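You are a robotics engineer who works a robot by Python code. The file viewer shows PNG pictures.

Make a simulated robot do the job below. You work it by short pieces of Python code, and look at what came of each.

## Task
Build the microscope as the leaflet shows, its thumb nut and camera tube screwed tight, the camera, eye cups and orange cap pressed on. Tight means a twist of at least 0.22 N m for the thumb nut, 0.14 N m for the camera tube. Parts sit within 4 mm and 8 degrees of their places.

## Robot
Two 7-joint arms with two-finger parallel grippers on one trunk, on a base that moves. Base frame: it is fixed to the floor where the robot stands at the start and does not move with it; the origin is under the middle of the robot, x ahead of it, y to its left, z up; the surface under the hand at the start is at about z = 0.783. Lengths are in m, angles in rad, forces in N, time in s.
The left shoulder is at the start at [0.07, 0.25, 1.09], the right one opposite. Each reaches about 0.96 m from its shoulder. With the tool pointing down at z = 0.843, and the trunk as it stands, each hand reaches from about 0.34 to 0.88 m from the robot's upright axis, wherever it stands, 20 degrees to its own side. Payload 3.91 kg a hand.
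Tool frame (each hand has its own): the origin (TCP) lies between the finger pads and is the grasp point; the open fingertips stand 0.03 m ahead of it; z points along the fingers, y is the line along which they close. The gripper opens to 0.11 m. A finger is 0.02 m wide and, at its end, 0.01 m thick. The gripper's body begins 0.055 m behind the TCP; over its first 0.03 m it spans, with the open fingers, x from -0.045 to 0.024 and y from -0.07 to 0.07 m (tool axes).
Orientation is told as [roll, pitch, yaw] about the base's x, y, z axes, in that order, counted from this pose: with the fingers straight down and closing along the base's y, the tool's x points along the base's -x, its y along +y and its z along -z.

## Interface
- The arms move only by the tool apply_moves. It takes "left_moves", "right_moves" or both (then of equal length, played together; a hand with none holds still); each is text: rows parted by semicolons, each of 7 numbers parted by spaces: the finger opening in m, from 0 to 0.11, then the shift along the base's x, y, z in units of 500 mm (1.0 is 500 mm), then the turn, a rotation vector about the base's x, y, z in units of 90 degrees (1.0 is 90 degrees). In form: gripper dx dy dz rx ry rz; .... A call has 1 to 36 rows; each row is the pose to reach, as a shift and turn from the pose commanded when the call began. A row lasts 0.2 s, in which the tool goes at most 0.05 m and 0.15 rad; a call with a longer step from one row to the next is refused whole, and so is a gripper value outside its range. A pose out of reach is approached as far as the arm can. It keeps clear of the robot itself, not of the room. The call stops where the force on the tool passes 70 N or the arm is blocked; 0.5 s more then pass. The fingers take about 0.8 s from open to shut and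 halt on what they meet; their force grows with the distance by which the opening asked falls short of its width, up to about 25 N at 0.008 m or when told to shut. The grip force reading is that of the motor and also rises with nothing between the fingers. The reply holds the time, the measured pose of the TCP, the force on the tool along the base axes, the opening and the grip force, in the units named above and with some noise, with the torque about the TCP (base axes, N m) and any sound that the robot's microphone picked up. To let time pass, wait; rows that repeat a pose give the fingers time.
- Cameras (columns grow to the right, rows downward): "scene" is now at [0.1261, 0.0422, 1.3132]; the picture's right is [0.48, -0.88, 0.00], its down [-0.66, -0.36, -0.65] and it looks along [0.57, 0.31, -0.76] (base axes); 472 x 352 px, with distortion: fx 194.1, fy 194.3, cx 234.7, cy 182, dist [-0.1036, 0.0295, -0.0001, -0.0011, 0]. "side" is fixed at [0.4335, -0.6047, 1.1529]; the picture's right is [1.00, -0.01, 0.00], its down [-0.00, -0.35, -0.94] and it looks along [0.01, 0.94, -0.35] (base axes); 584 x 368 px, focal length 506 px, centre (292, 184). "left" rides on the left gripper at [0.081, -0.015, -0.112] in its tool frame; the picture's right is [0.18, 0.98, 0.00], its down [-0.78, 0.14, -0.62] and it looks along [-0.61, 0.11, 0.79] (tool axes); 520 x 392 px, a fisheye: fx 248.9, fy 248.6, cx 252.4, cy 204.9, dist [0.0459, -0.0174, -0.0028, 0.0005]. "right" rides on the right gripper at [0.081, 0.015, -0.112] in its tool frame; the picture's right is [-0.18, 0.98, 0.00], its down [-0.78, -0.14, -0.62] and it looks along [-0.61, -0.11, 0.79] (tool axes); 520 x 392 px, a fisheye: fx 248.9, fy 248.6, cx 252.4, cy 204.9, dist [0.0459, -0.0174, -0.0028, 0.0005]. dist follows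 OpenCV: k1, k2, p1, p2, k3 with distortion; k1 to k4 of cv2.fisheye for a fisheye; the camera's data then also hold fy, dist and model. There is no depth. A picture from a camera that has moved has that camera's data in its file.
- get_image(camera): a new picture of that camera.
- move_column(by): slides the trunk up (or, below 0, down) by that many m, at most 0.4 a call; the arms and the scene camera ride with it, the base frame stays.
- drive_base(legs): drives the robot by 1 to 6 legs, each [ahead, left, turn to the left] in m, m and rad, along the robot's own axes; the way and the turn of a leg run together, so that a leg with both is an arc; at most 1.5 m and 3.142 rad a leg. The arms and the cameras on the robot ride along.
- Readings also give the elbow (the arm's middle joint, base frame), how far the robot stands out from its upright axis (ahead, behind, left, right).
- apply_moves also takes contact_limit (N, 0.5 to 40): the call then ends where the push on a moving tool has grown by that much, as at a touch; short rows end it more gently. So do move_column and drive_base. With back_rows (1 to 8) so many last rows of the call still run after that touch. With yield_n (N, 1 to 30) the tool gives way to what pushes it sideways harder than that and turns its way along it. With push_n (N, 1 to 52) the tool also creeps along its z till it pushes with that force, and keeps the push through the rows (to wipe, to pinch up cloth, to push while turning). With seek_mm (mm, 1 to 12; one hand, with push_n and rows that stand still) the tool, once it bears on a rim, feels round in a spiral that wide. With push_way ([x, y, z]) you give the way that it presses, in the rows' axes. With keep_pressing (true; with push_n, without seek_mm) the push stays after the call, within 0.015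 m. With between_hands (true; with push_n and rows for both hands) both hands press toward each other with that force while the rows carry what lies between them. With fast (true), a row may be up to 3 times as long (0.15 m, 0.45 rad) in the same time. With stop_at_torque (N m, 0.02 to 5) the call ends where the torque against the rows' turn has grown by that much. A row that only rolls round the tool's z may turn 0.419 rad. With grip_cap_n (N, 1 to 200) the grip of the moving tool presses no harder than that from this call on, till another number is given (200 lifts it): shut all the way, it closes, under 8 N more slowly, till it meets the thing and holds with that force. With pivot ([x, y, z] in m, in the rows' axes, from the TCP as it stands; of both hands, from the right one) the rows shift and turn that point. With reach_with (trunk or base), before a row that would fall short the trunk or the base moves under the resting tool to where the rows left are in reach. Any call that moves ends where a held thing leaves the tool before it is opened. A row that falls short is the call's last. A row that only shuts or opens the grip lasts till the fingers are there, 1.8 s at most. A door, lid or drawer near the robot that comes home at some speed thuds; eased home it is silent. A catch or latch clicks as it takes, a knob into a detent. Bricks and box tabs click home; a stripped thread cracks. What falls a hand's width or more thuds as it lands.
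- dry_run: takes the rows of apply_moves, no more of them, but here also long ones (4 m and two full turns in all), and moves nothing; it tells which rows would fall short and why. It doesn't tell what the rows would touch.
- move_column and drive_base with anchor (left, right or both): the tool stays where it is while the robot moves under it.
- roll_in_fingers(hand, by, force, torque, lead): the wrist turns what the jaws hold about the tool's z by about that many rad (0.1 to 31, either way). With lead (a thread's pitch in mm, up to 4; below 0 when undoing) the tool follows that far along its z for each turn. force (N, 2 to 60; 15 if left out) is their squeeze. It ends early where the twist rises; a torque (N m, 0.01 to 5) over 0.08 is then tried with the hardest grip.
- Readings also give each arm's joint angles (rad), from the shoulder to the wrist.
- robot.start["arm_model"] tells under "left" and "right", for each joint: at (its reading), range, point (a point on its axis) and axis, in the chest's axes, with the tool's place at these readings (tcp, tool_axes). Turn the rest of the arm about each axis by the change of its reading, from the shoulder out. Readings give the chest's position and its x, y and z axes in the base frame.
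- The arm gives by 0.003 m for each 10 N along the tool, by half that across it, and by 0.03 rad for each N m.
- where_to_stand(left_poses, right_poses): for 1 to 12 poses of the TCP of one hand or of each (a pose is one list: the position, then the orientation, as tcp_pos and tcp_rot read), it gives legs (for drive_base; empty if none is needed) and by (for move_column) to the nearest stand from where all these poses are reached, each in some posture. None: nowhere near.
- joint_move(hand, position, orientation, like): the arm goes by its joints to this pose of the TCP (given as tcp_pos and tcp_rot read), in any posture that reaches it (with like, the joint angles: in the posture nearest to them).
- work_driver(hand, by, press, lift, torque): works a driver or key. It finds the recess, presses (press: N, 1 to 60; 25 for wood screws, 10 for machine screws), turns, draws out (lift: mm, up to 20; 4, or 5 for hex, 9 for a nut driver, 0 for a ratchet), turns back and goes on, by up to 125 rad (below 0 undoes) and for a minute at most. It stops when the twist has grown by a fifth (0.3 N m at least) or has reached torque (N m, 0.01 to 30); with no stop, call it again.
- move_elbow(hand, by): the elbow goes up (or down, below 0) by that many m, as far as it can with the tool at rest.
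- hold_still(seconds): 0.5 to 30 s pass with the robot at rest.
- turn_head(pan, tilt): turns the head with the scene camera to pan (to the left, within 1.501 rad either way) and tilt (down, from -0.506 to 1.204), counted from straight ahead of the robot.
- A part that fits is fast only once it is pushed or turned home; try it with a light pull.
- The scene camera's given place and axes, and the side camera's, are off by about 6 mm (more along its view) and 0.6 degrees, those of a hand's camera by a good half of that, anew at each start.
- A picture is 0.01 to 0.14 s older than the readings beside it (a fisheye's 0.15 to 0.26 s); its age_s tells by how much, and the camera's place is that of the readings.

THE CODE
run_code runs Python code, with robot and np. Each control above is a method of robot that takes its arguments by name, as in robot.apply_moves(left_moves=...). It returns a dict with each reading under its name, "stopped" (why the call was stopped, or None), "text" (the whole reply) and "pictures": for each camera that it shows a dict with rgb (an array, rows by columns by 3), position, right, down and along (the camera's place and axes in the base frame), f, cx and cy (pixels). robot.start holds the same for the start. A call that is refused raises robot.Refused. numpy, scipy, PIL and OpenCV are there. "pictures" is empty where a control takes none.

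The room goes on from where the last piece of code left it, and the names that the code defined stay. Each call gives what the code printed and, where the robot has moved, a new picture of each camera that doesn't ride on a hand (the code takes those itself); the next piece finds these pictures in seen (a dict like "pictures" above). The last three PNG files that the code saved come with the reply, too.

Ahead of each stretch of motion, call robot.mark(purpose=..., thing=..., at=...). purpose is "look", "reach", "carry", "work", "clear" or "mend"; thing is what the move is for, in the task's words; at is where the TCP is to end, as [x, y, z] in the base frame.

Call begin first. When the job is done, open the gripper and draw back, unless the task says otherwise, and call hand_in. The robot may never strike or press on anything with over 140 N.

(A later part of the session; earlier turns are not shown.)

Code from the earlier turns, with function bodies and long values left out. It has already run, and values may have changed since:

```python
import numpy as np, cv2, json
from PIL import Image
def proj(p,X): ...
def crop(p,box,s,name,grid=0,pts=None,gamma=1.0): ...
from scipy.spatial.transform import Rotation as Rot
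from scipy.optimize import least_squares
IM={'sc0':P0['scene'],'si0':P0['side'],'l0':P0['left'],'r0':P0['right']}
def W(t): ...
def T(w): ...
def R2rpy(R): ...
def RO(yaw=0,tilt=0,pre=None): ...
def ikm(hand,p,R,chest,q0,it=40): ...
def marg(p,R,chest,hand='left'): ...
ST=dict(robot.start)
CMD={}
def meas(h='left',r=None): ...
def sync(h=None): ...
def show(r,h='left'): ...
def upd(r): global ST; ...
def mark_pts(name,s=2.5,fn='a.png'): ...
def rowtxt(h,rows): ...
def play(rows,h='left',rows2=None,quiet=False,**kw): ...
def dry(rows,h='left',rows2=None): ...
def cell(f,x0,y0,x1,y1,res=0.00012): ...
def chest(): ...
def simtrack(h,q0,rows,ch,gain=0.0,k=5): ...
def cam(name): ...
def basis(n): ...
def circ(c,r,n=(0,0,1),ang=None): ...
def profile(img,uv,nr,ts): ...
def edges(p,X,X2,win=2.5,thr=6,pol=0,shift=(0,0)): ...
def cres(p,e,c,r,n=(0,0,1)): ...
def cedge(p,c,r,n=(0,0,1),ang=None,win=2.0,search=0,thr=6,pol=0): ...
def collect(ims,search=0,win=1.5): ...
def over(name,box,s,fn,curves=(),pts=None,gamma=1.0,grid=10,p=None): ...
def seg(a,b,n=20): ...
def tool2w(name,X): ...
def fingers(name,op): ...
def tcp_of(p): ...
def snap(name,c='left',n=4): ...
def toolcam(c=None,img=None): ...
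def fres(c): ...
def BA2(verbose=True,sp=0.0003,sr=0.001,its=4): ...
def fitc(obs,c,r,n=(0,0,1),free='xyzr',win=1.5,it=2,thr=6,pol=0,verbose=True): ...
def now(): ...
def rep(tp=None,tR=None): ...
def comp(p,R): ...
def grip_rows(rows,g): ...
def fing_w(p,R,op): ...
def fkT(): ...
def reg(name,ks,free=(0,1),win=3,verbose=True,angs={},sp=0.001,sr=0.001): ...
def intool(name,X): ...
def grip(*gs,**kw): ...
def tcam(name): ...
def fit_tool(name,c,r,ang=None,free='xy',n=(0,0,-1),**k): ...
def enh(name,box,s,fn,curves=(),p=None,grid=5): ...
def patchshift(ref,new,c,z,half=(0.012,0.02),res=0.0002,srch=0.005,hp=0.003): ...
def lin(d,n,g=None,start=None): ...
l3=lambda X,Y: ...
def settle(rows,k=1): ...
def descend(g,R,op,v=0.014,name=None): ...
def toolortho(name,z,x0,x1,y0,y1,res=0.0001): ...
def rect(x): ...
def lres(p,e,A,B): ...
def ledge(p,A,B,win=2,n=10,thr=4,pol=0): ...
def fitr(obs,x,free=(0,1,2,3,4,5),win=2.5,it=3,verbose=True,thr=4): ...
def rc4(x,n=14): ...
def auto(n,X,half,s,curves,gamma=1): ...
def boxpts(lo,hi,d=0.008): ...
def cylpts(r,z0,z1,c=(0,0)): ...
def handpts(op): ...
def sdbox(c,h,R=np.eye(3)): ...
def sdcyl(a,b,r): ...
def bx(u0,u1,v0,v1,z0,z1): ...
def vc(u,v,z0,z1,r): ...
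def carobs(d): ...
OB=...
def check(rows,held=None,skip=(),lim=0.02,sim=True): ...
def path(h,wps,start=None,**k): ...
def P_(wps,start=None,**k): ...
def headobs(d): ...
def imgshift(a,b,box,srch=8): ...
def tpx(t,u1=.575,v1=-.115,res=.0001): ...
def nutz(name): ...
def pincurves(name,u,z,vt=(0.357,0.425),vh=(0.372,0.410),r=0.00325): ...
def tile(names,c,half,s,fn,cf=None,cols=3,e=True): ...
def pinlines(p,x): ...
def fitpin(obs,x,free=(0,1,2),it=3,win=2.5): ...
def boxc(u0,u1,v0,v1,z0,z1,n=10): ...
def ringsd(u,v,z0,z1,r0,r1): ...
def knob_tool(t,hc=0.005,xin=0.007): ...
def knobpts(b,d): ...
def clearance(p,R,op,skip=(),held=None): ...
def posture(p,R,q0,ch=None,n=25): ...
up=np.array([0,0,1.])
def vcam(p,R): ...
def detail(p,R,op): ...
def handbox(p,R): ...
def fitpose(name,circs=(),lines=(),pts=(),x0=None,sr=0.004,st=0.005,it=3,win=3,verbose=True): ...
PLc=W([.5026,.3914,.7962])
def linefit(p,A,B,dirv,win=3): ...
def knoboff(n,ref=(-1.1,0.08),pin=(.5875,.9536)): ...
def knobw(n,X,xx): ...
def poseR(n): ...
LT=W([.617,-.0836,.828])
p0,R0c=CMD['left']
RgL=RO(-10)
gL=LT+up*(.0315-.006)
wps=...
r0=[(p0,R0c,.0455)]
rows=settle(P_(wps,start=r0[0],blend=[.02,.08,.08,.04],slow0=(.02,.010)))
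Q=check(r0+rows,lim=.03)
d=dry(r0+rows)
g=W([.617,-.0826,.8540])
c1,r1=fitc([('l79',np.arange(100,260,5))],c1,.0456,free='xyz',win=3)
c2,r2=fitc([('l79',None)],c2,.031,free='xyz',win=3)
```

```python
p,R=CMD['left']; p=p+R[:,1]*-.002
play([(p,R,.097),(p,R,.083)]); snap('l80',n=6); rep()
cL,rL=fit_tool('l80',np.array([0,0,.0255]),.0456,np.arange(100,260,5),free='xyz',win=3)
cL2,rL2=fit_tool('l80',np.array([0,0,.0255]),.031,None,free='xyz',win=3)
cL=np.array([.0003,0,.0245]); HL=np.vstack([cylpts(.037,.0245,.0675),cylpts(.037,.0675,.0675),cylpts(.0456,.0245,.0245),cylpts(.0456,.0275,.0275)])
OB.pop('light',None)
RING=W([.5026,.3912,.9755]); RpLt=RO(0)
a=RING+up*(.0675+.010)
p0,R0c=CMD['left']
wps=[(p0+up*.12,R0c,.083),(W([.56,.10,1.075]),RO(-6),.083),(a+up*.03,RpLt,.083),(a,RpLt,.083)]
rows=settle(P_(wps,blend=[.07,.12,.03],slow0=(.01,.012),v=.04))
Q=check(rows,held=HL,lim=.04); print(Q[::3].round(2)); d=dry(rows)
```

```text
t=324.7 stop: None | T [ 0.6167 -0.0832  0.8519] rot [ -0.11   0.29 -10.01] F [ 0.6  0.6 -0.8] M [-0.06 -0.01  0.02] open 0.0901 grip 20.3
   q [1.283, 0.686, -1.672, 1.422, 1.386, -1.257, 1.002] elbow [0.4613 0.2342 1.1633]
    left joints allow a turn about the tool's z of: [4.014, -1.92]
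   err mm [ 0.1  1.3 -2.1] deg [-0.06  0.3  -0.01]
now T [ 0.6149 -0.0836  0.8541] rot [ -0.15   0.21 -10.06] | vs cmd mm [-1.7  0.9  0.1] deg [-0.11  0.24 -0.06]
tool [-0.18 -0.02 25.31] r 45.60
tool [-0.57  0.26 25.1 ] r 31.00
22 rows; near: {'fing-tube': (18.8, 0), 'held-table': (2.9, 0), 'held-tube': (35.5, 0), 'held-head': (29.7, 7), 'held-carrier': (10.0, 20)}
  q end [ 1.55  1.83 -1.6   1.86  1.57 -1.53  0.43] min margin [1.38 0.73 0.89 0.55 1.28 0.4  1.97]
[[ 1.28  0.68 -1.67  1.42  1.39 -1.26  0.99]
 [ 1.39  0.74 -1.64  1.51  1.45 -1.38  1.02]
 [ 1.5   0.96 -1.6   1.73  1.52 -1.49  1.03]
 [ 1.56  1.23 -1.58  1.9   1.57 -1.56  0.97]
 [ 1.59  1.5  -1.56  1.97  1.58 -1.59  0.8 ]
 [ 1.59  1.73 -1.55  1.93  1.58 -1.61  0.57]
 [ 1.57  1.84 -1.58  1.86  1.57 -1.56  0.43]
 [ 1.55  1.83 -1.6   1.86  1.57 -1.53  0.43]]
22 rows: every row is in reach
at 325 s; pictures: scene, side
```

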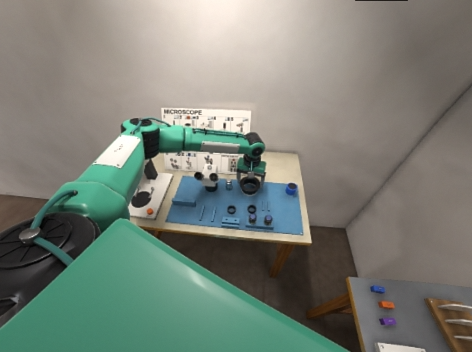

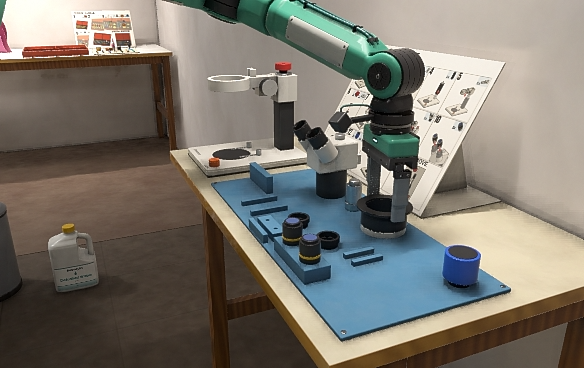

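```python
wps=[(p0+up*.14,R0c,.083),(W([.55,.10,1.08]),RO(-6),.083),(a+up*.03,RpLt,.083),(a,RpLt,.083)]
rows=settle(P_(wps,blend=[.07,.12,.03],slow0=(.01,.012),v=.04)); check(rows,held=HL,lim=.04)
robot.mark(purpose="carry",thing="ring light",at=[float(k) for k in RING+up*.0315])
play(rows); rep(); snap('l81',n=8); snap('si81','side',n=10)
cL,rL=fit_tool('l81',cL,.0456,np.arange(100,260,5),free='xy',win=3)
cs=[circ(RING,.038),circ(RING,.0472),tool2w('l81',circ(cL,.0456)),tool2w('l81',circ(cL+[0,0,.043],.037))]
over('l81',(130,40,390,260),4,'a.png',cs,gamma=.7)
enh('si81',(185,25,305,115),9,'b.png');
```

```text
22 rows; near: {'fing-tube': (18.8, 0), 'held-table': (3.0, 0), 'held-tube': (35.5, 0), 'held-carrier': (10.0, 20)}
  q end [ 1.55  1.83 -1.6   1.86  1.56 -1.53  0.43] min margin [1.37 0.73 0.89 0.53 1.27 0.39 1.96]
t=330.0 stop: None | T [0.5013 0.3927 1.0512] rot [ 0.06  0.11 -0.21] F [-0.4 -0.4 -1.2] M [ 0.   -0.02 -0.02] open 0.0901 grip 20.0
   q [1.578, 1.841, -1.62, 1.873, 1.557, -1.534, 0.428] elbow [0.1541 0.5296 1.2576]
    left joints allow a turn about the tool's z of: [3.316, -2.443]
   err mm [-1.3  1.5 -1.8] deg [ 0.06  0.11 -0.21]
now T [0.5016 0.3948 1.0529] rot [ 0.06  0.28 -0.05] | vs cmd mm [-1.   3.6 -0.1] deg [ 0.06  0.28 -0.05]
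tool [-0.2  -0.16 24.5 ] r 45.60
at 330 s; pictures: scene, side, a.png, b.png
```

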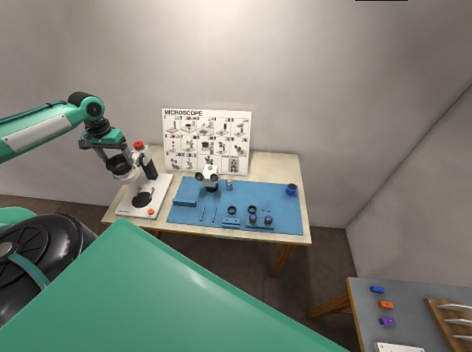

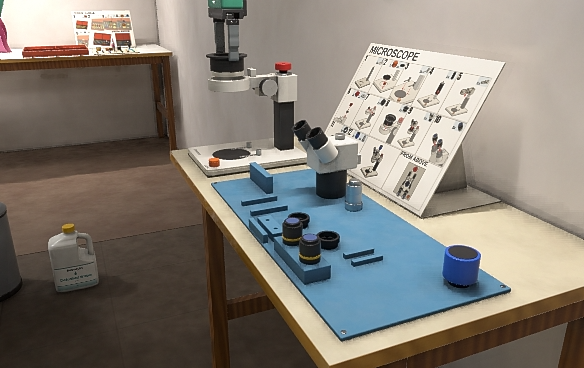

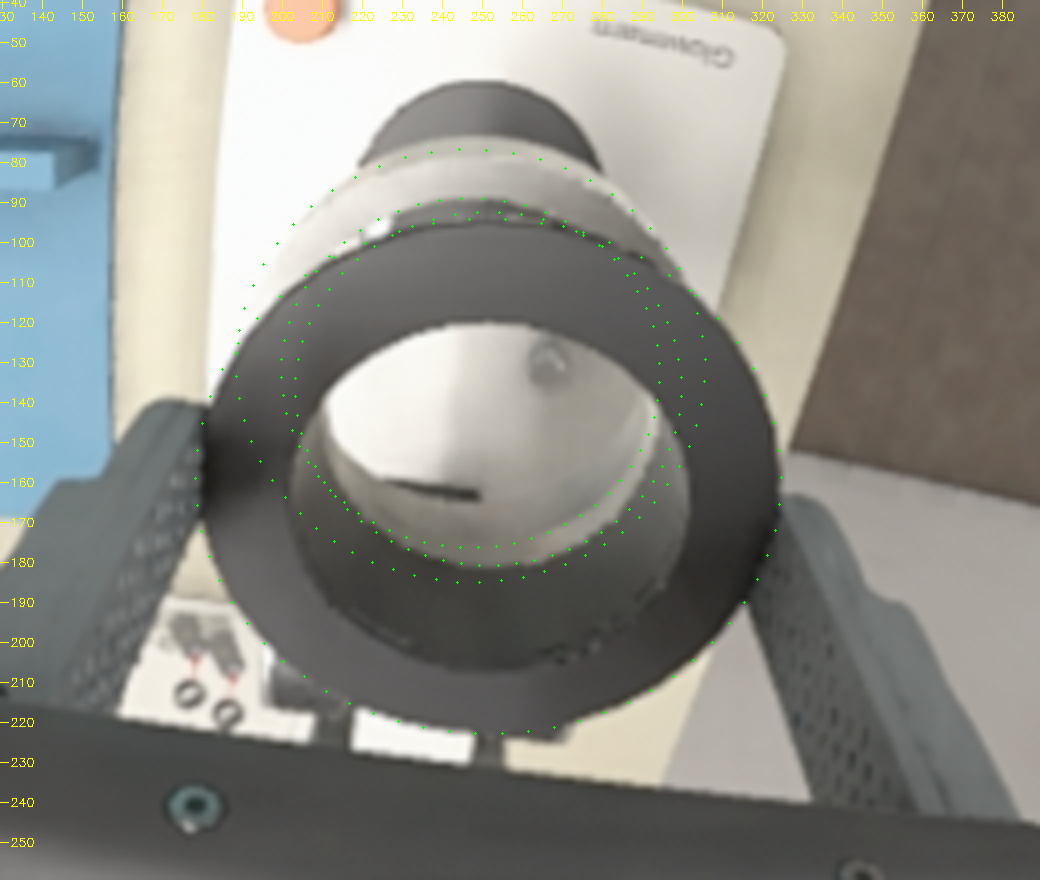

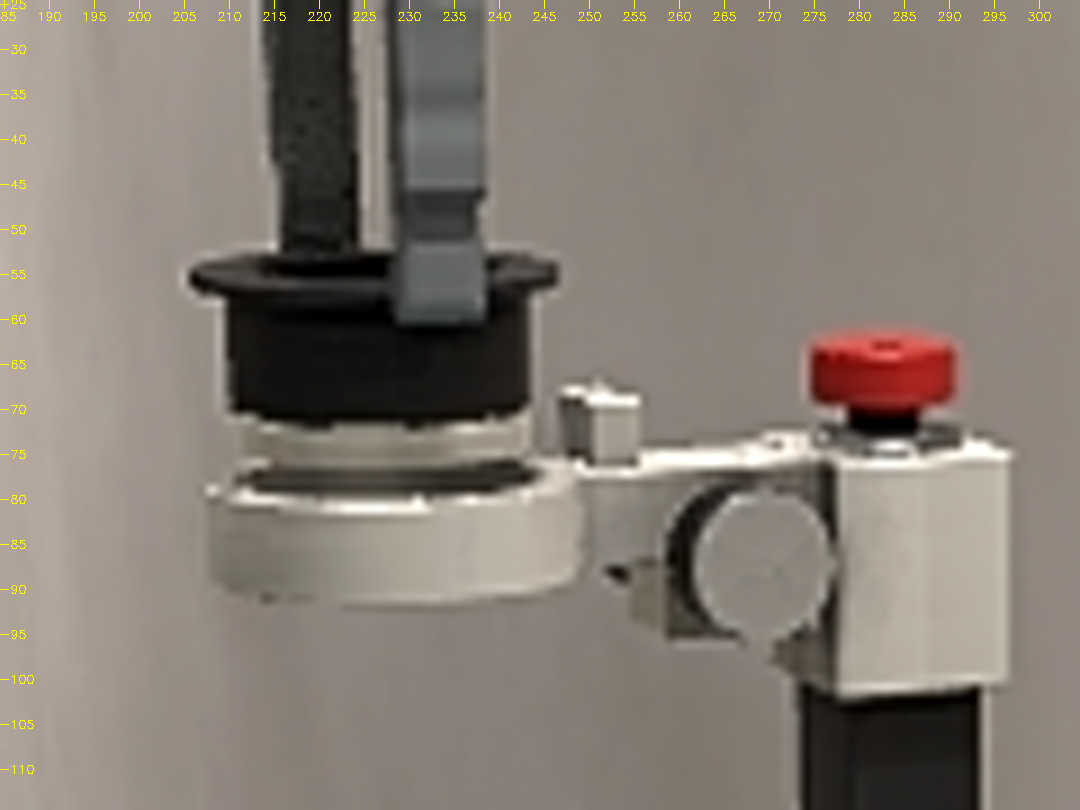

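```python
cr,_=fitc([('l81',np.arange(115,245,4))],RING,.0472,free='xy',win=2)
cr2,_=fitc([('l81',np.arange(125,235,4))],RING-up*.025,.0472,free='xy',win=2)
cp,_=fitc([('l81',np.arange(110,250,4))],PLc,.045,free='xy',win=2.5)
Lw=tool2w('l81',cL+[0,0,.043])[0]; print('light bottom',T(Lw),'ring-light',T(cr-Lw)*1000)
def sil(name,c,r,z0,z1,win=2):
    """silhouette offsets (mm, along the picture's right) of an upright cylinder"""
    p=cam(name); o=np.array(p['position']); d=c-o; d[2]=0; D=np.linalg.norm(d); d/=D; s=np.cross(d,up); out=[]
    for sg in(-1,1):
        A=c*[1,1,0]+sg*s*r*np.sqrt(1-(r/D)**2)-d*r*r/D
        out.append(linefit(p,A+up*z0,A+up*z1,s,win)[0])
    return out,'mid %.2f'%np.mean(out),'r %.2f'%(r*1000+(out[1]-out[0])/2),T(s)
print('light',sil('si81',RING,.0372,.998,1.022)); print('ring',sil('si81',RING,.0472,.953,.972))
enh('l81',(190,60,320,130),9,'a.png',[circ(cr,.0472),circ(cr,.038)]);
```

```text
fit [0.504  0.3918 0.9755] r 0.0472 n [28] med 0.24
fit [0.5036 0.3921 0.9505] r 0.0472 n [26] med 0.10
fit [0.5026 0.3921 0.7962] r 0.0450 n [35] med 0.09
light bottom [0.5015 0.3947 0.9854] ring-light [ 2.4635 -2.8686 -9.9176]
light ([np.float64(-2.36), np.float64(-1.96)], 'mid -2.16', 'r 37.40', array([ 0.9582, -0.286 ,  0.    ]))
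ring ([np.float64(0.39), np.float64(-0.45)], 'mid -0.03', 'r 46.78', array([ 0.9582, -0.286 ,  0.    ]))
at 330 s; pictures: a.png
```

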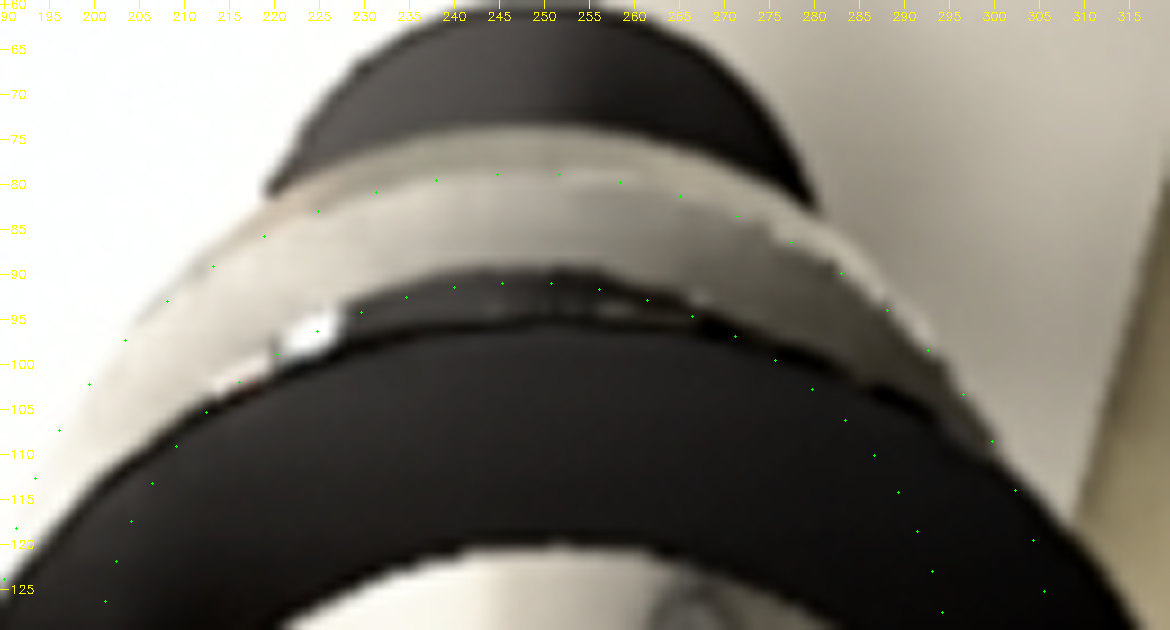

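```python
a0=CMD['left'][0]+W([.0012,-.0020,0])
rows=[(a0-up*d,RpLt,.083) for d in(.002,.005,.009,.013,.017,.021,.026,.031,.036,.040,.044,.047,.050)]
r=play(rows,contact_limit=3.5); pn,Rn=rep(); snap('l82',n=8); snap('si82','side',n=10)
cL,rL=fit_tool('l82',cL,.0456,np.arange(100,260,5),free='xy',win=3)
over('l82',(130,40,390,260),4,'a.png',[tool2w('l82',circ(cL,.0456))],gamma=.7)
enh('si82',(185,25,305,115),9,'b.png');
```

```text
t=331.5 stop: stopped in row 5 (left hand): the force on the tool changed by as much as was asked; the commanded pose now lies on the row's line, as far along as the tool got | T [0.5017 0.3919 1.0452] rot [ 0.06  0.23 -0.21] F [ 0.2  0.  -1.5] M [-0.02  0.01 -0.01] open 0.0897 grip 19.2
   q [1.564, 1.833, -1.628, 1.871, 1.555, -1.511, 0.435] elbow [0.1578 0.529  1.2593]
    left joints allow a turn about the tool's z of: [3.316, -2.443] / stopped in row 5 (left hand): the force on the tool changed by as much as was asked; the commanded pose now lies on the row's line, as far along as the tool got
   err mm [-2.1  2.7 42.2] deg [ 0.06  0.23 -0.21]
now T [0.5044 0.3912 1.0442] rot [ 0.03  0.33 -0.09] | vs cmd mm [ 2.7 -0.7 -1. ] deg [-0.03  0.1   0.12]
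tool [-0.2  -0.27 24.5 ] r 45.60
at 331 s; pictures: scene, side, a.png, b.png
```

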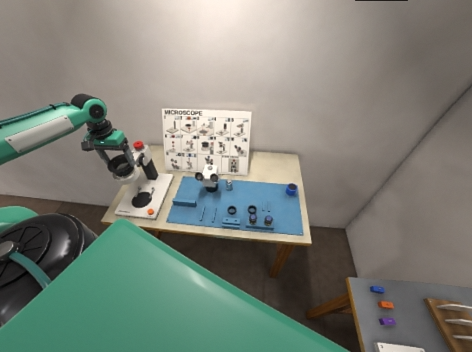

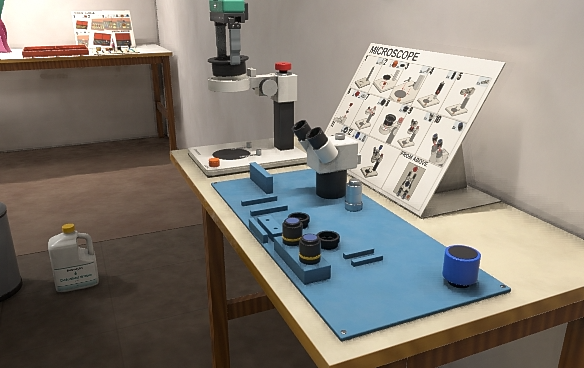

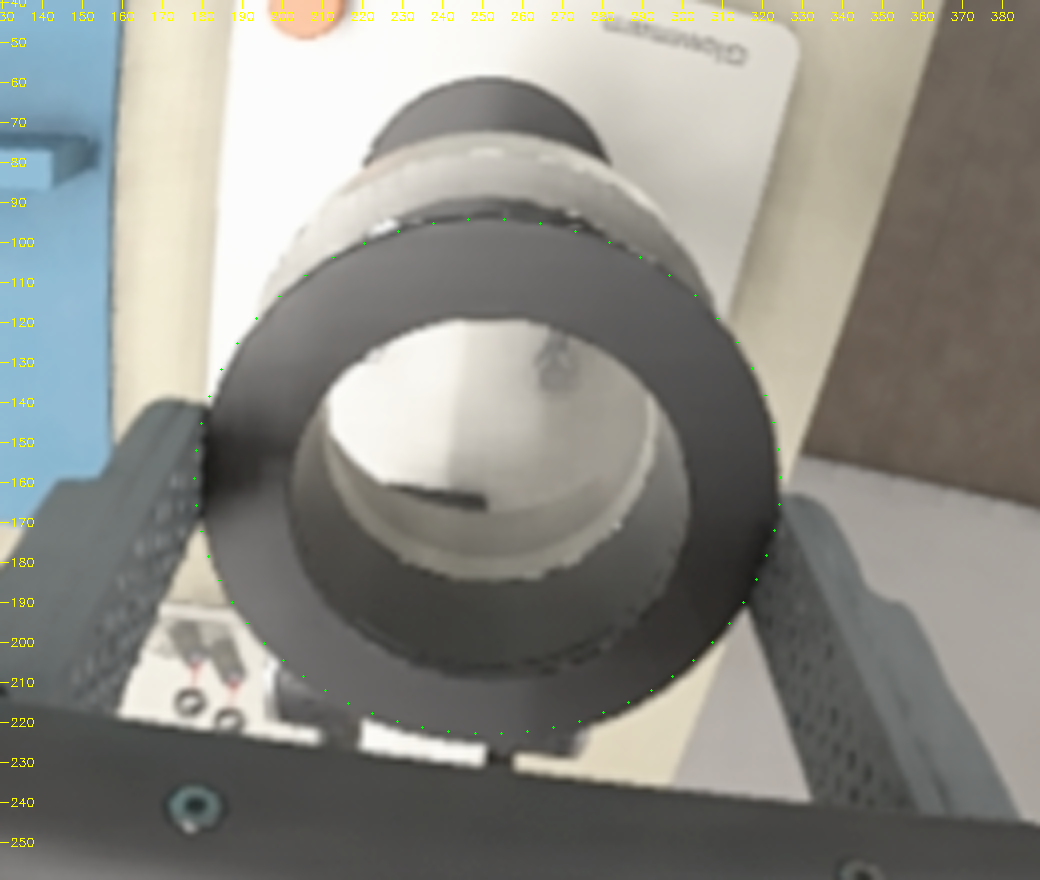

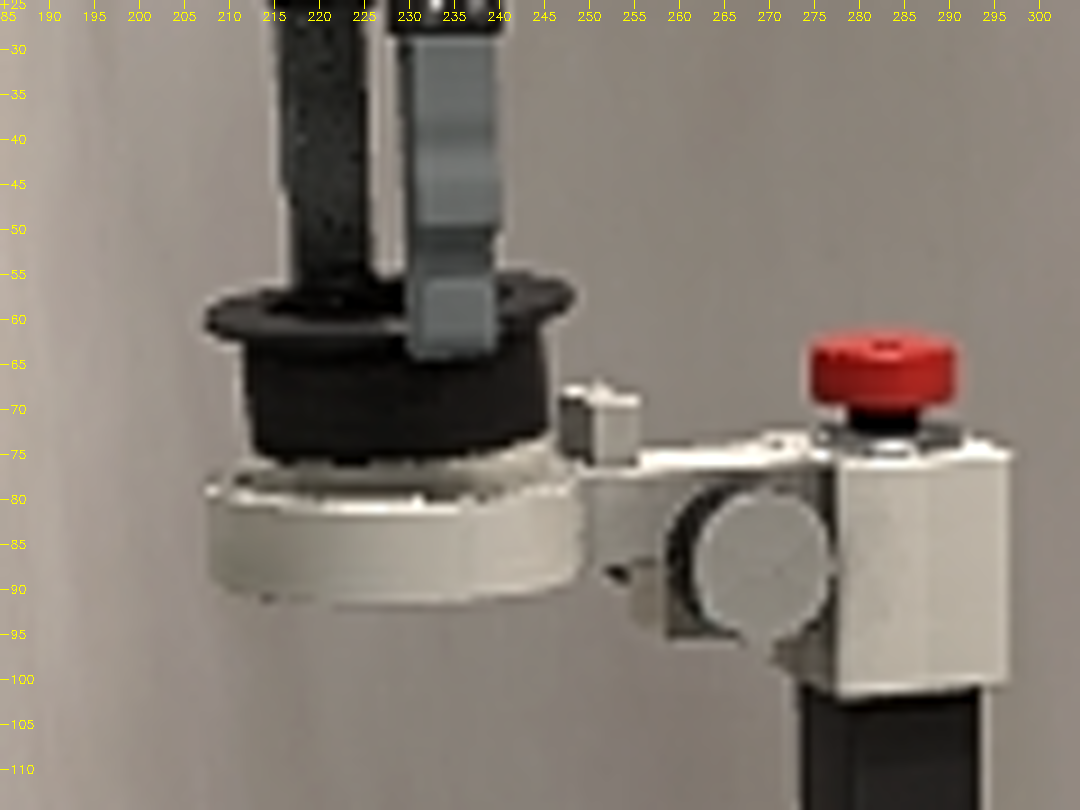

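```python
cr,_=fitc([('l82',np.arange(115,245,4))],RING,.0468,free='xy',win=2)
cr2,_=fitc([('l82',np.arange(125,235,4))],RING-up*.025,.0468,free='xy',win=2)
cp,_=fitc([('l82',np.arange(110,250,4))],PLc,.045,free='xy',win=2.5)
def tcirc(name,specs,x0,free,win=2.5,it=3,verbose=True,thr=4):
    """fit a body of revolution in tool axes: x=[cx,cy,cz,ax,ay]; specs: (depth along axis, r, angles; 0 = away from camera)"""
    R=RO(); p=dict(tcam(name)); p['position']=R@p['position']
    for kk in('right','down','along'): p[kk]=R@p[kk]
    x=np.array(x0,float); sc=np.array([.001,.001,.001,.02,.02])
    def geo(x):
        n=np.array([np.sin(x[3]),np.sin(x[4]),0]); n[2]=np.sqrt(1-n@n); return [(R@(x[:3]+n*d),r,-(R@n),ang) for d,r,ang in specs]
    for i in range(it):
        E=[cedge(p,c,r,n,ang,win if i==0 else 1.3,thr=thr) for c,r,n,ang in geo(x)]
        def f(d):
            y=x.copy(); y[free]+=d*sc[free]
            return np.concatenate([cres(p,e,c,r,n) for e,(c,r,n,a) in zip(E,geo(y)) if len(e)])
        s=least_squares(f,np.zeros(len(free)),loss='cauchy',f_scale=.3); x[free]+=s.x*sc[free]
    if verbose: print(name,np.round(x[:3]*1000,2),'tilt deg',np.round(np.degrees(x[3:]),2),[(len(e),round(float(np.median(cres(p,e,c,r,n))),2)) for e,(c,r,n,a) in zip(E,geo(x)) if len(e)])
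    return x
spec=[(0,.0455,np.r_[np.arange(105,256,5),np.arange(-70,71,5)]),(0,.0308,np.arange(0,360,6)),(.034,.0308,np.arange(-55,56,5))]
x80=tcirc('l80',spec,[0,0,.025,0,0],[0,1,2,3,4]); x81=tcirc('l81',spec,[0,0,.025,0,0],[0,1,2,3,4]); x82=tcirc('l82',spec,[0,0,.025,-.065,0],[0,1,2,3,4])
print('flange centre',T(tool2w('l82',x82[:3])[0]))
print('light',sil('si82',RING,.0372,.995,1.002),sil('si82',RING,.0372,1.005,1.012)); print('ring',sil('si82',RING,.0472,.953,.972))
```

```text
fit [0.5038 0.3906 0.9755] r 0.0468 n [29] med 0.28
fit [0.5034 0.3908 0.9505] r 0.0468 n [28] med 0.13
fit [0.5029 0.3906 0.7962] r 0.0450 n [35] med 0.09
l80 [-0.2   0.16 25.07] tilt deg [-1.34 -0.14] [(60, 0.1), (56, -0.03), (23, -0.2)]
l81 [-0.33 -0.05 24.65] tilt deg [-0.53  0.2 ] [(58, 0.1), (56, -0.0), (23, -0.1)]
l82 [-0.2  -0.05 24.5 ] tilt deg [-4.03  0.76] [(58, 0.05), (58, -0.09), (23, 0.0)]
flange centre [0.5045 0.3912 1.0197]
light ([np.float64(1.33), np.float64(2.24)], 'mid 1.79', 'r 37.65', array([ 0.9582, -0.286 ,  0.    ])) ([np.float64(1.45), np.float64(1.0)], 'mid 1.23', 'r 36.97', array([ 0.9582, -0.286 ,  0.    ]))
ring ([np.float64(0.41), np.float64(-0.41)], 'mid 0.00', 'r 46.79', array([ 0.9582, -0.286 ,  0.    ]))
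at 331 s; pictures: none, as the robot has not moved
```

```python
robot.mark(purpose="mend",thing="ring light",at=[float(k) for k in RING+up*.0315])
p,R=CMD['left']; piv=p+R@x82[:3]; R2=Rot.from_rotvec(W([0,3.4,0]),degrees=True).as_matrix()@R
p2=piv+W([-.0007,-.0003,.001])-R2@x82[:3]
play(settle(P_([(p2,R2,.083)],n=2))); rep(); snap('l83',n=8); snap('si83','side',n=10)
def lightoff(n,s,x0):
    cr,_=fitc([(n,np.arange(115,245,4))],RING,.0468,free='xy',win=2,verbose=False); cr2,_=fitc([(n,np.arange(125,235,4))],RING-up*.025,.0468,free='xy',win=2,verbose=False)
    x=tcirc(n,spec,x0,[0,1,2,3,4]); ax=np.array([np.sin(x[3]),np.sin(x[4]),1]); F=tool2w(n,x[:3])[0]; B=tool2w(n,x[:3]+ax*.043)[0]; c=(cr+cr2)/2
    print('ring',T(c)[:2],'flange-ring',np.round(T(F-c)[:2]*1000,2),'bottom-ring',np.round(T(B-c)[:2]*1000,2),'z',F[2].round(4))
    print('side',sil(s,RING,.0372,F[2]-.033,F[2]-.022)[1],sil(s,RING,.0372,F[2]-.02,F[2]-.009)[1]); return x
x83=lightoff('l83','si83',x82)
enh('si83',(185,25,305,115),9,'b.png');
```

```text
t=332.4 stop: None | T [0.5023 0.3903 1.0447] rot [-0.06  3.67 -0.15] F [ 0.8 -1.  -0.2] M [0.   0.01 0.01] open 0.0897 grip 19.3
   q [1.557, 1.805, -1.62, 1.838, 1.585, -1.564, 0.429] elbow [0.1676 0.5291 1.2602]
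    left joints allow a turn about the tool's z of: [3.316, -2.443]
   err mm [-0.2 -1.2 -1.5] deg [-0.1   0.04  0.06]
now T [0.5037 0.391  1.0463] rot [ 0.02  3.65 -0.16] | vs cmd mm [ 1.2 -0.6  0.1] deg [-0.02  0.02  0.06]
l83 [-0.11 -0.04 24.68] tilt deg [-4.29  0.8 ] [(58, 0.01), (56, -0.1), (23, 0.01)]
ring [0.5019 0.3918] flange-ring [ 0.33 -0.87] bottom-ring [ 0.81 -0.26] z 1.0216
side mid -0.41 mid -0.11
at 332 s; pictures: scene, side, b.png
```

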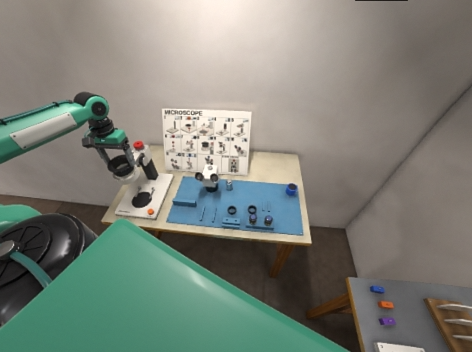

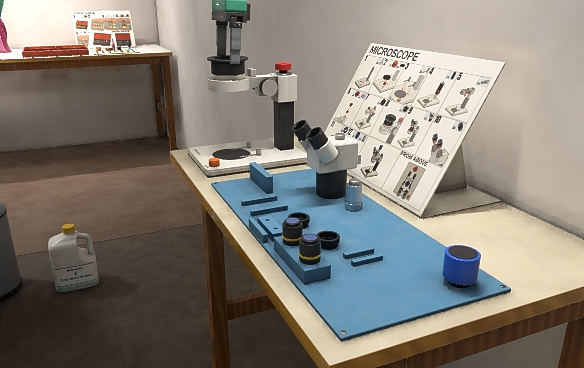

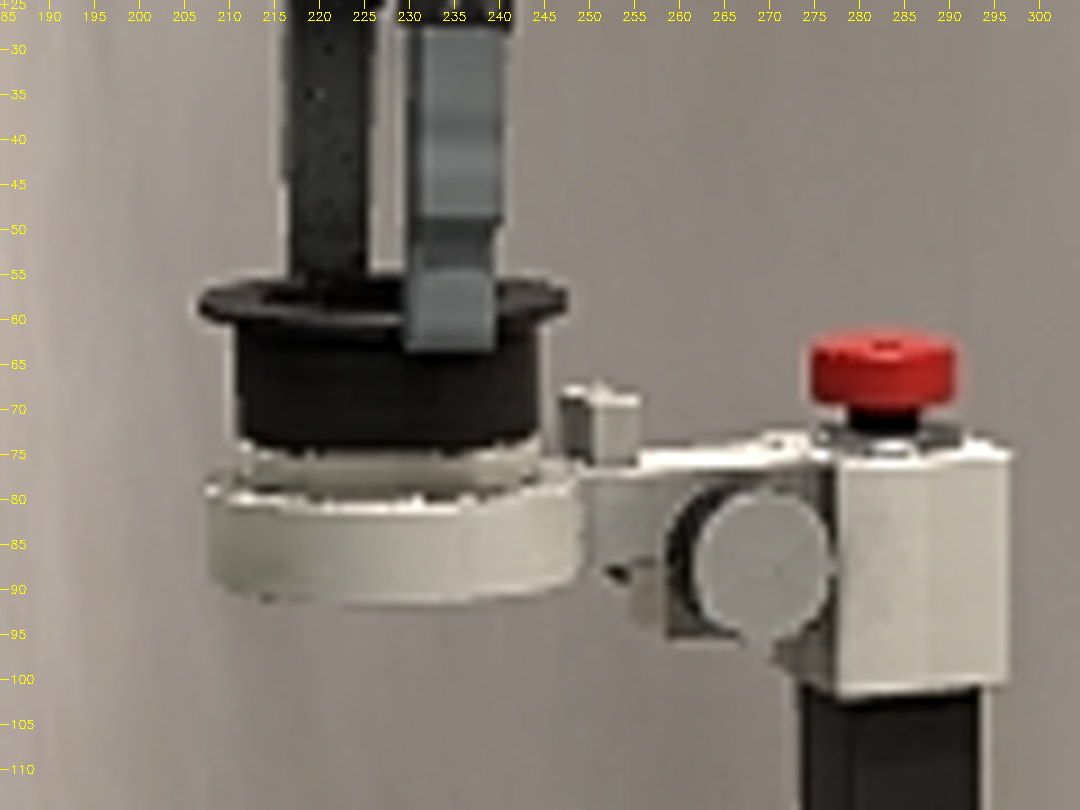

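```python
robot.mark(purpose="carry",thing="ring light",at=[float(k) for k in RING+up*.0315])
p,R=CMD['left']; a0=p+W([-.0001,.0002,0])
rows=[(a0-up*d,R,.083) for d in(.0015,.003,.005,.008,.011,.014,.018,.023,.028,.033,.037,.040,.043)]
r=play(rows,contact_limit=3); pn,Rn=rep(); snap('l84',n=8); snap('si84','side',n=10)
x84=lightoff('l84','si84',x83)
enh('si84',(185,25,305,115),9,'b.png');
```

```text
t=334.2 stop: stopped in row 7 (left hand): the force on the tool changed by as much as was asked; the commanded pose now lies on the row's line, as far along as the tool got | T [0.5043 0.3903 1.0348] rot [-0.06  3.67 -0.15] F [-0.2 -0.1  0.1] M [ 0.01 -0.07  0.04] open 0.0897 grip 19.7
   q [1.541, 1.801, -1.635, 1.834, 1.58, -1.532, 0.429] elbow [0.1695 0.5258 1.2608]
    left joints allow a turn about the tool's z of: [3.316, -2.443] / stopped in row 7 (left hand): the force on the tool changed by as much as was asked; the commanded pose now lies on the row's line, as far along as the tool got
   err mm [ 2.  -1.4 31.6] deg [-0.1   0.04  0.06]
now T [0.5042 0.3917 1.0342] rot [-0.09  3.57 -0.14] | vs cmd mm [-0.1  1.4 -0.6] deg [-0.03 -0.09  0.02]
l84 [-0.13 -0.03 24.7 ] tilt deg [-4.24  0.66] [(58, 0.01), (56, -0.02), (23, -0.01)]
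ring [0.5025 0.3923] flange-ring [ 0.29 -0.69] bottom-ring [ 0.79 -0.27] z 1.0096
side mid 0.58 mid 0.60
at 334 s; pictures: scene, side, b.png
```

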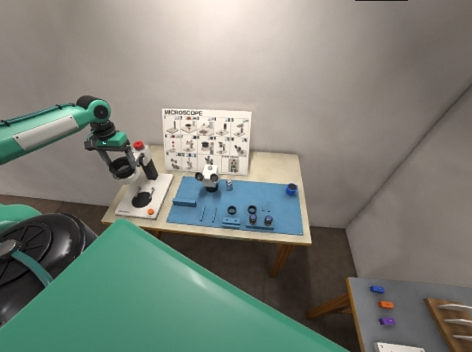

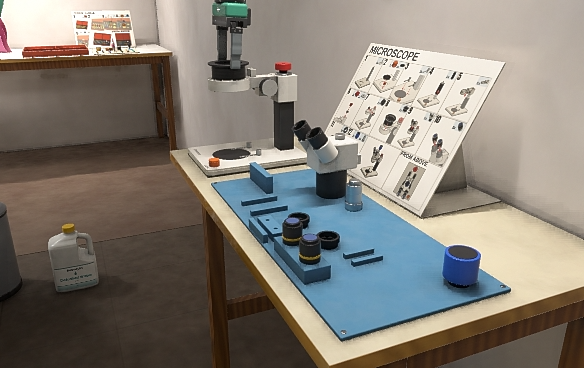

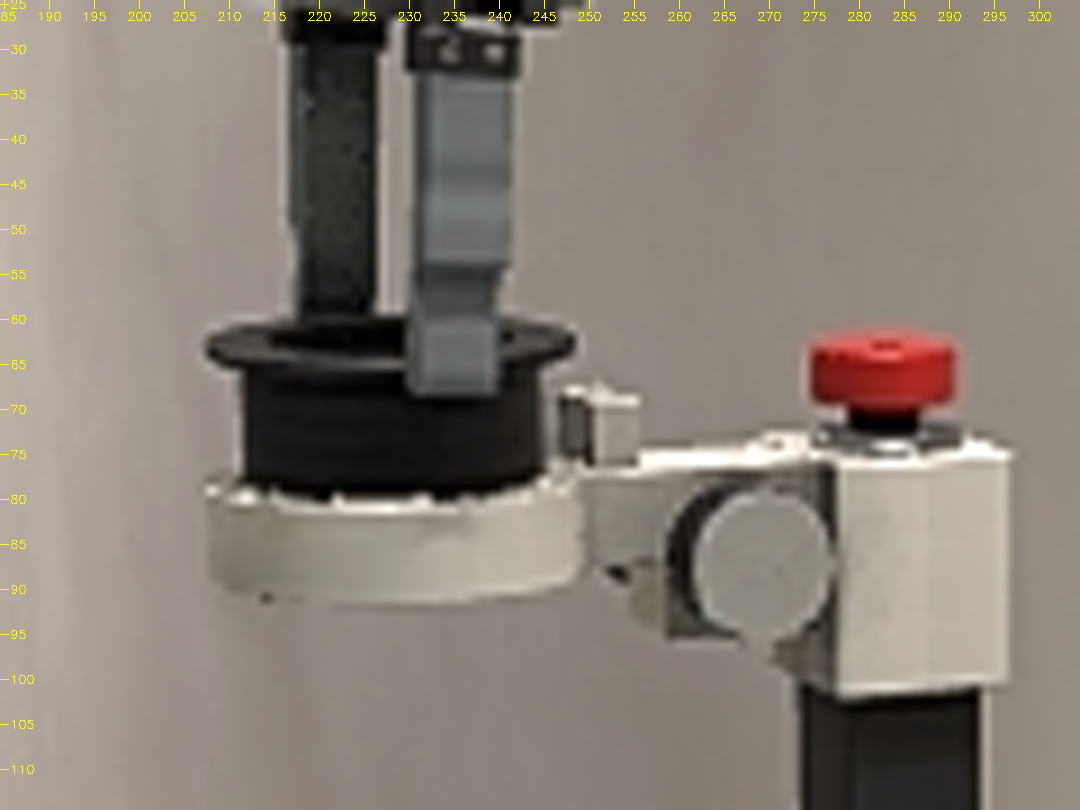

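```python
p,R=CMD['left']; a0=p+W([-.0009,.0003,0])
rows=[(a0-up*d,R,.083) for d in(-.0003,0,.0015,.003,.006,.010,.014,.018,.022,.025,.028,.031)]
r=play(rows,contact_limit=3); pn,Rn=rep(); snap('l85',n=8); snap('si85','side',n=10)
x85=lightoff('l85','si85',x84)
enh('si85',(185,25,305,115),9,'b.png');
```

```text
t=337.1 stop: stopped in row 12 (left hand): the force on the tool changed by as much as was asked; the commanded pose now lies on the row's line, as far along as the tool got | T [0.504  0.3903 1.0079] rot [ 0.06  3.67 -0.15] F [ 0.3 -0.   0.4] M [ 0.08 -0.01 -0.02] open 0.0897 grip 19.5
   q [1.503, 1.796, -1.674, 1.829, 1.567, -1.457, 0.429] elbow [0.1728 0.5256 1.2624]
    left joints allow a turn about the tool's z of: [3.316, -2.443] / stopped in row 12 (left hand): the force on the tool changed by as much as was asked; the commanded pose now lies on the row's line, as far along as the tool got
   err mm [ 0.6 -0.3  4.1] deg [ 0.11 -0.   -0.01]
now T [0.502  0.3908 1.0088] rot [ 0.07  3.61 -0.03] | vs cmd mm [-2.   0.4  0.9] deg [ 0.01 -0.06  0.12]
l85 [ 0.01 -0.01 24.64] tilt deg [-4.43  0.63] [(58, -0.0), (57, -0.01), (23, -0.01)]
ring [0.502  0.3915] flange-ring [-1.48 -0.68] bottom-ring [-0.87 -0.15] z 0.9843
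side mid -2.85 mid 0.15
at 337 s; pictures: scene, side, b.png
```

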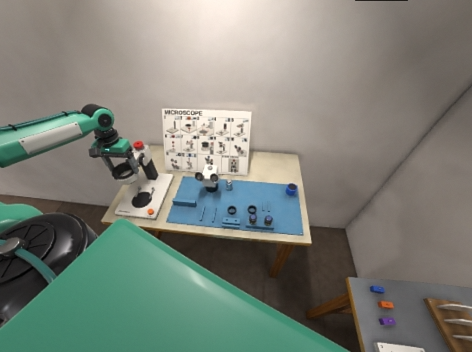

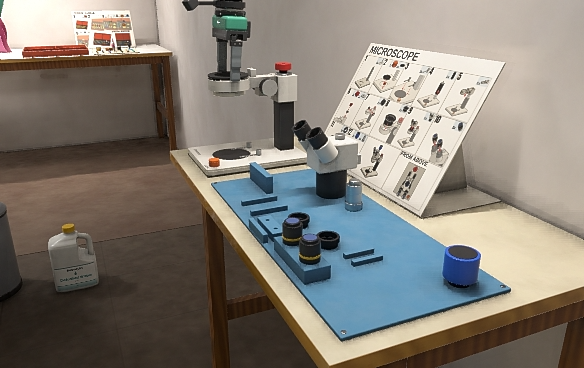

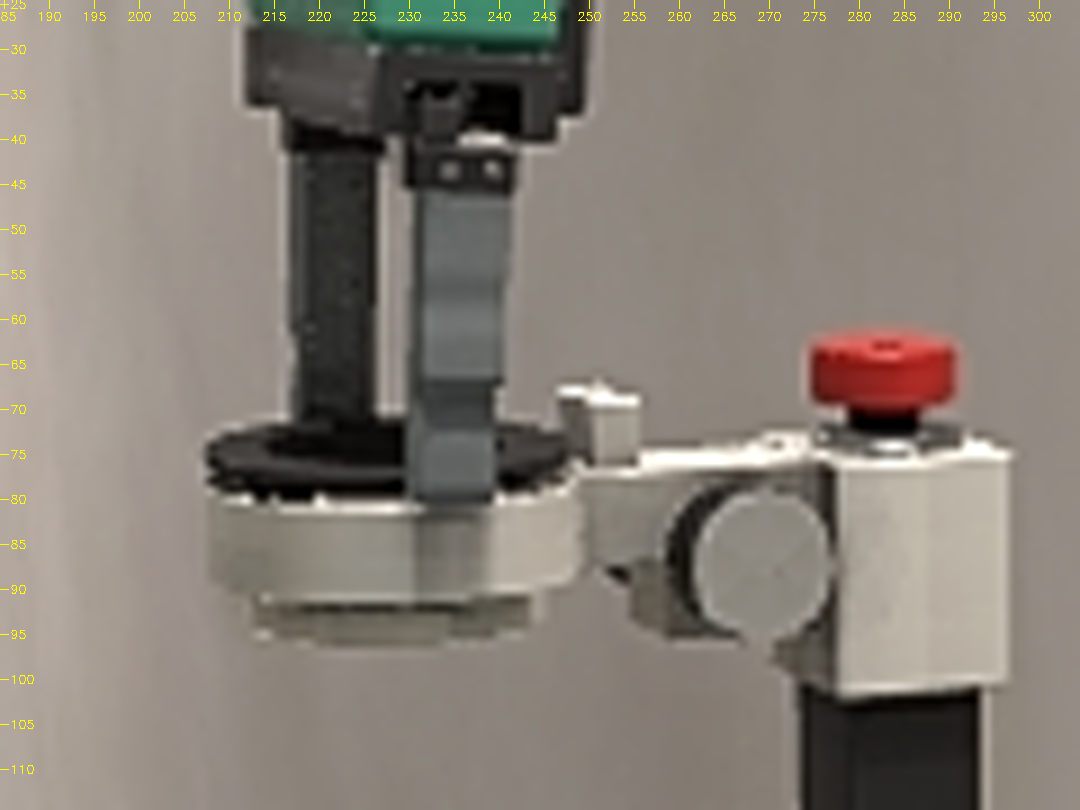

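```python
robot.mark(purpose="clear",thing="ring light",at=[float(k) for k in CMD['left'][0]+up*.04])
grip(.102); snap('l86',n=8); snap('si86','side',n=10); rep()
c1,_=fitc([('l86',np.r_[np.arange(105,256,5),np.arange(-70,71,5)])],RING+up*.003,.0455,free='xyz',win=4)
c2,_=fitc([('l86',None)],c1,.0308,free='xyz',win=3)
Hc=W([.61,.093,.87]); L=[]
for n,p in IM.items():
    if p['name'] not in('left','right'): continue
    q=cam(n); uv=proj(q,Hc)[0]; d=np.linalg.norm(np.array(q['position'])-Hc)
    if 30<uv[0]<490 and 20<uv[1]<215 and (Hc-np.array(q['position']))@np.array(q['along'])>0: L.append((round(d,3),n,uv.round().tolist(),T(np.array(q['position'])).round(2).tolist()))
for l in sorted(L)[:22]: print(l)
enh('si86',(185,25,305,115),9,'b.png'); enh('si86',(280,105,375,215),9,'a.png');
```

```text
t=337.7 stop: None | T [0.5042 0.3905 1.0077] rot [-0.06  3.67  0.3 ] F [ 0.8 -0.4 -0.4] M [ 0.01 -0.    0.02] open 0.1018 grip 0.1
   q [1.503, 1.794, -1.674, 1.827, 1.569, -1.457, 0.436] elbow [0.1728 0.5256 1.2624]
    left_mean force: [0.16, 0.34, 0.25] / right_mean force: [-0.04, -0.09, 0.0] / left joints allow a turn about the tool's z of: [3.316, -2.443]
   err mm [ 0.2  0.1 -0.2] deg [-0.11 -0.    0.47]
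now T [0.5033 0.3917 1.0081] rot [-0.05  3.72  0.38] | vs cmd mm [-0.8  1.4  0.2] deg [-0.1   0.06  0.54]
fit [0.5016 0.3914 0.9796] r 0.0455 n [60] med 0.18
fit [0.5018 0.3917 0.9798] r 0.0308 n [42] med 0.27
(np.float64(0.136), 'l42', [61.0, 103.0], [0.62, 0.18, 0.98])
(np.float64(0.136), 'l43', [61.0, 107.0], [0.61, 0.18, 0.98])
(np.float64(0.167), 'l44', [96.0, 107.0], [0.62, 0.18, 1.01])
(np.float64(0.177), 'l41', [106.0, 114.0], [0.61, 0.18, 1.02])
(np.float64(0.198), 'l35', [326.0, 80.0], [0.55, -0.01, 1.03])
(np.float64(0.198), 'l36', [324.0, 77.0], [0.55, -0.01, 1.03])
(np.float64(0.224), 'l78', [476.0, 174.0], [0.54, -0.08, 1.0])
(np.float64(0.236), 'l34', [308.0, 101.0], [0.55, -0.01, 1.07])
(np.float64(0.381), 'l52', [30.0, 31.0], [0.57, 0.36, 1.13])
(np.float64(0.384), 'l3', [204.0, 101.0], [0.47, 0.15, 1.22])
(np.float64(0.384), 'l51', [33.0, 31.0], [0.57, 0.36, 1.14])
(np.float64(0.41), 'l4', [315.0, 175.0], [0.43, -0.04, 1.21])
(np.float64(0.41), 'l4b', [316.0, 176.0], [0.43, -0.04, 1.21])
(np.float64(0.418), 'l45', [41.0, 112.0], [0.62, 0.38, 1.17])
(np.float64(0.418), 'l86', [35.0, 176.0], [0.44, 0.38, 1.12])
(np.float64(0.419), 'l85', [36.0, 178.0], [0.43, 0.38, 1.12])
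(np.float64(0.435), 'l84', [46.0, 168.0], [0.44, 0.38, 1.15])
(np.float64(0.441), 'l82', [50.0, 158.0], [0.43, 0.38, 1.15])
(np.float64(0.442), 'l83', [50.0, 165.0], [0.44, 0.38, 1.16])
(np.float64(0.442), 'r0', [410.0, 49.0], [0.49, -0.12, 1.24])
(np.float64(0.45), 'l0', [85.0, 146.0], [0.54, 0.39, 1.2])
(np.float64(0.45), 'l81', [52.0, 156.0], [0.43, 0.38, 1.16])
at 338 s; pictures: scene, side, b.png, a.png
```

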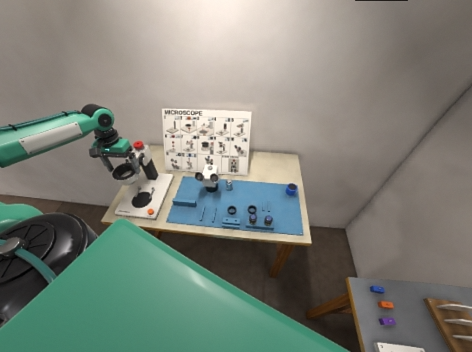

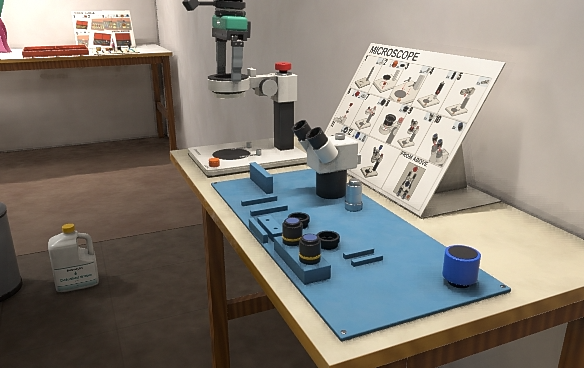

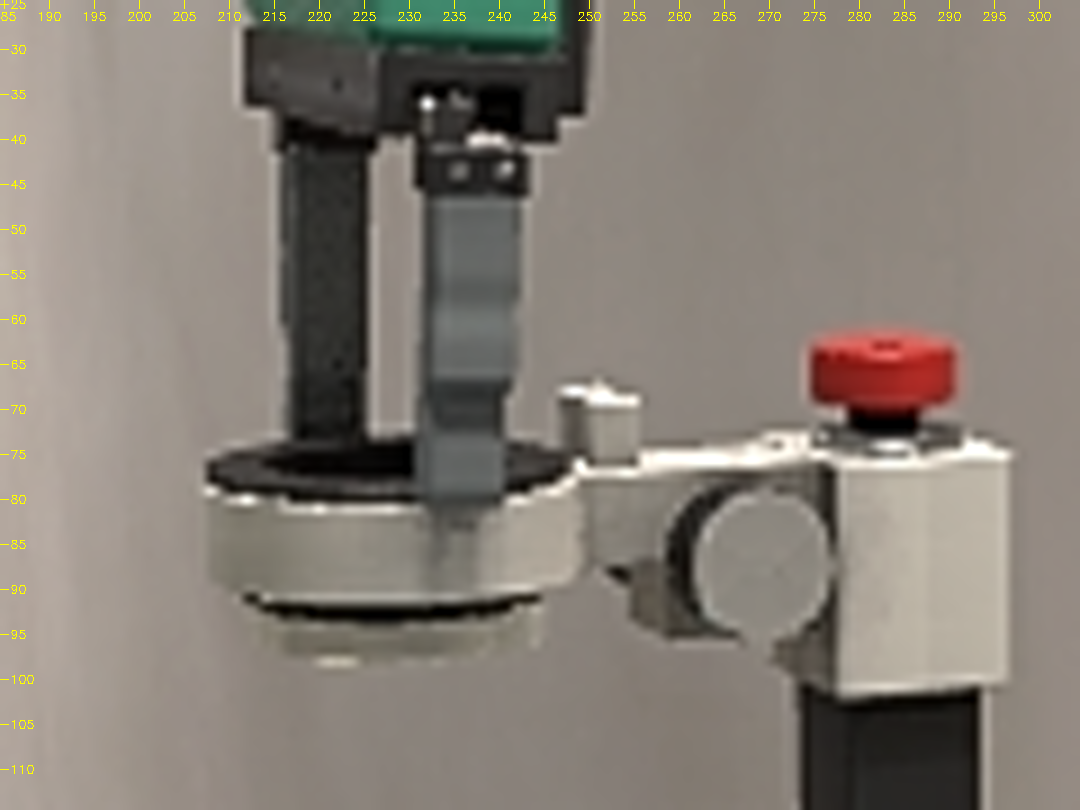

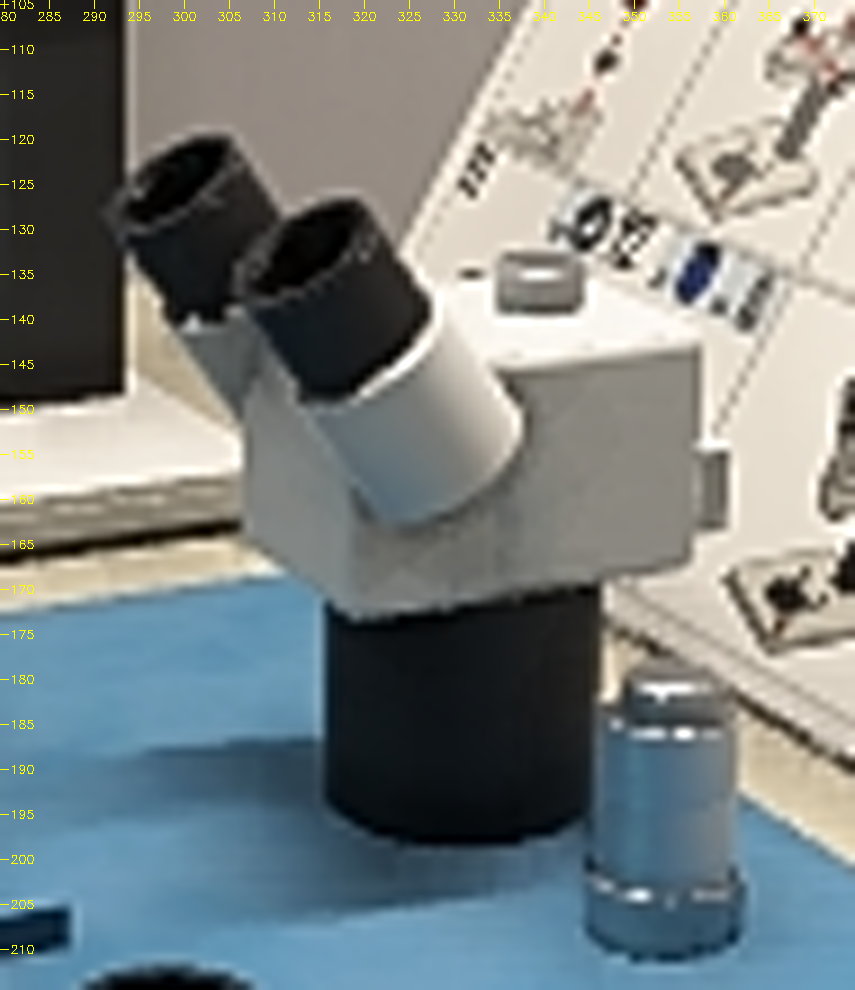

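```python
OB['light']=[ringsd(.5018,.3916,.9755,.9795,.031,.0456),ringsd(.5018,.3916,.937,.9755,.031,.0374)]
HM=dict(u0=.570,u1=.652,v0=.0645,v1=.121,z0=.842,z1=.894,ou=.603,ov=.093,orad=.030,pu=.627,tilt=35.,mu=.5566,mz=.9207,mv=(.0616,.1237),mr=.0155)
def headcurves(h,d=np.zeros(3)):
    D=W(d); a=np.radians(h['tilt']); td=W([-np.sin(a),0,np.cos(a)])
    cs=boxc(h['u0'],h['u1'],h['v0'],h['v1'],h['z0'],h['z1'],16)+[circ(W([h['ou'],h['ov'],.785]),h['orad']),circ(W([h['pu'],h['ov'],.903]),.010)]
    for v in h['mv']:
        c=W([h['mu'],v,h['mz']]); cs+=[circ(c,h['mr'],td),circ(c-td*.026,h['mr']+.001,td)]
    return [c+D for c in cs]
tile(['l43','l41','l35','l34','l3','l4'],W([.60,.093,.875]),85,3,'a.png',lambda n:headcurves(HM),e=False)
tile(['l43','l35'],W([.60,.093,.875]),100,4,'b.png',None,cols=2,e=False)
enh('si86',(280,105,375,215),9,'c.png',headcurves(HM));
```

```text
at 338 s; pictures: a.png, b.png, c.png
```

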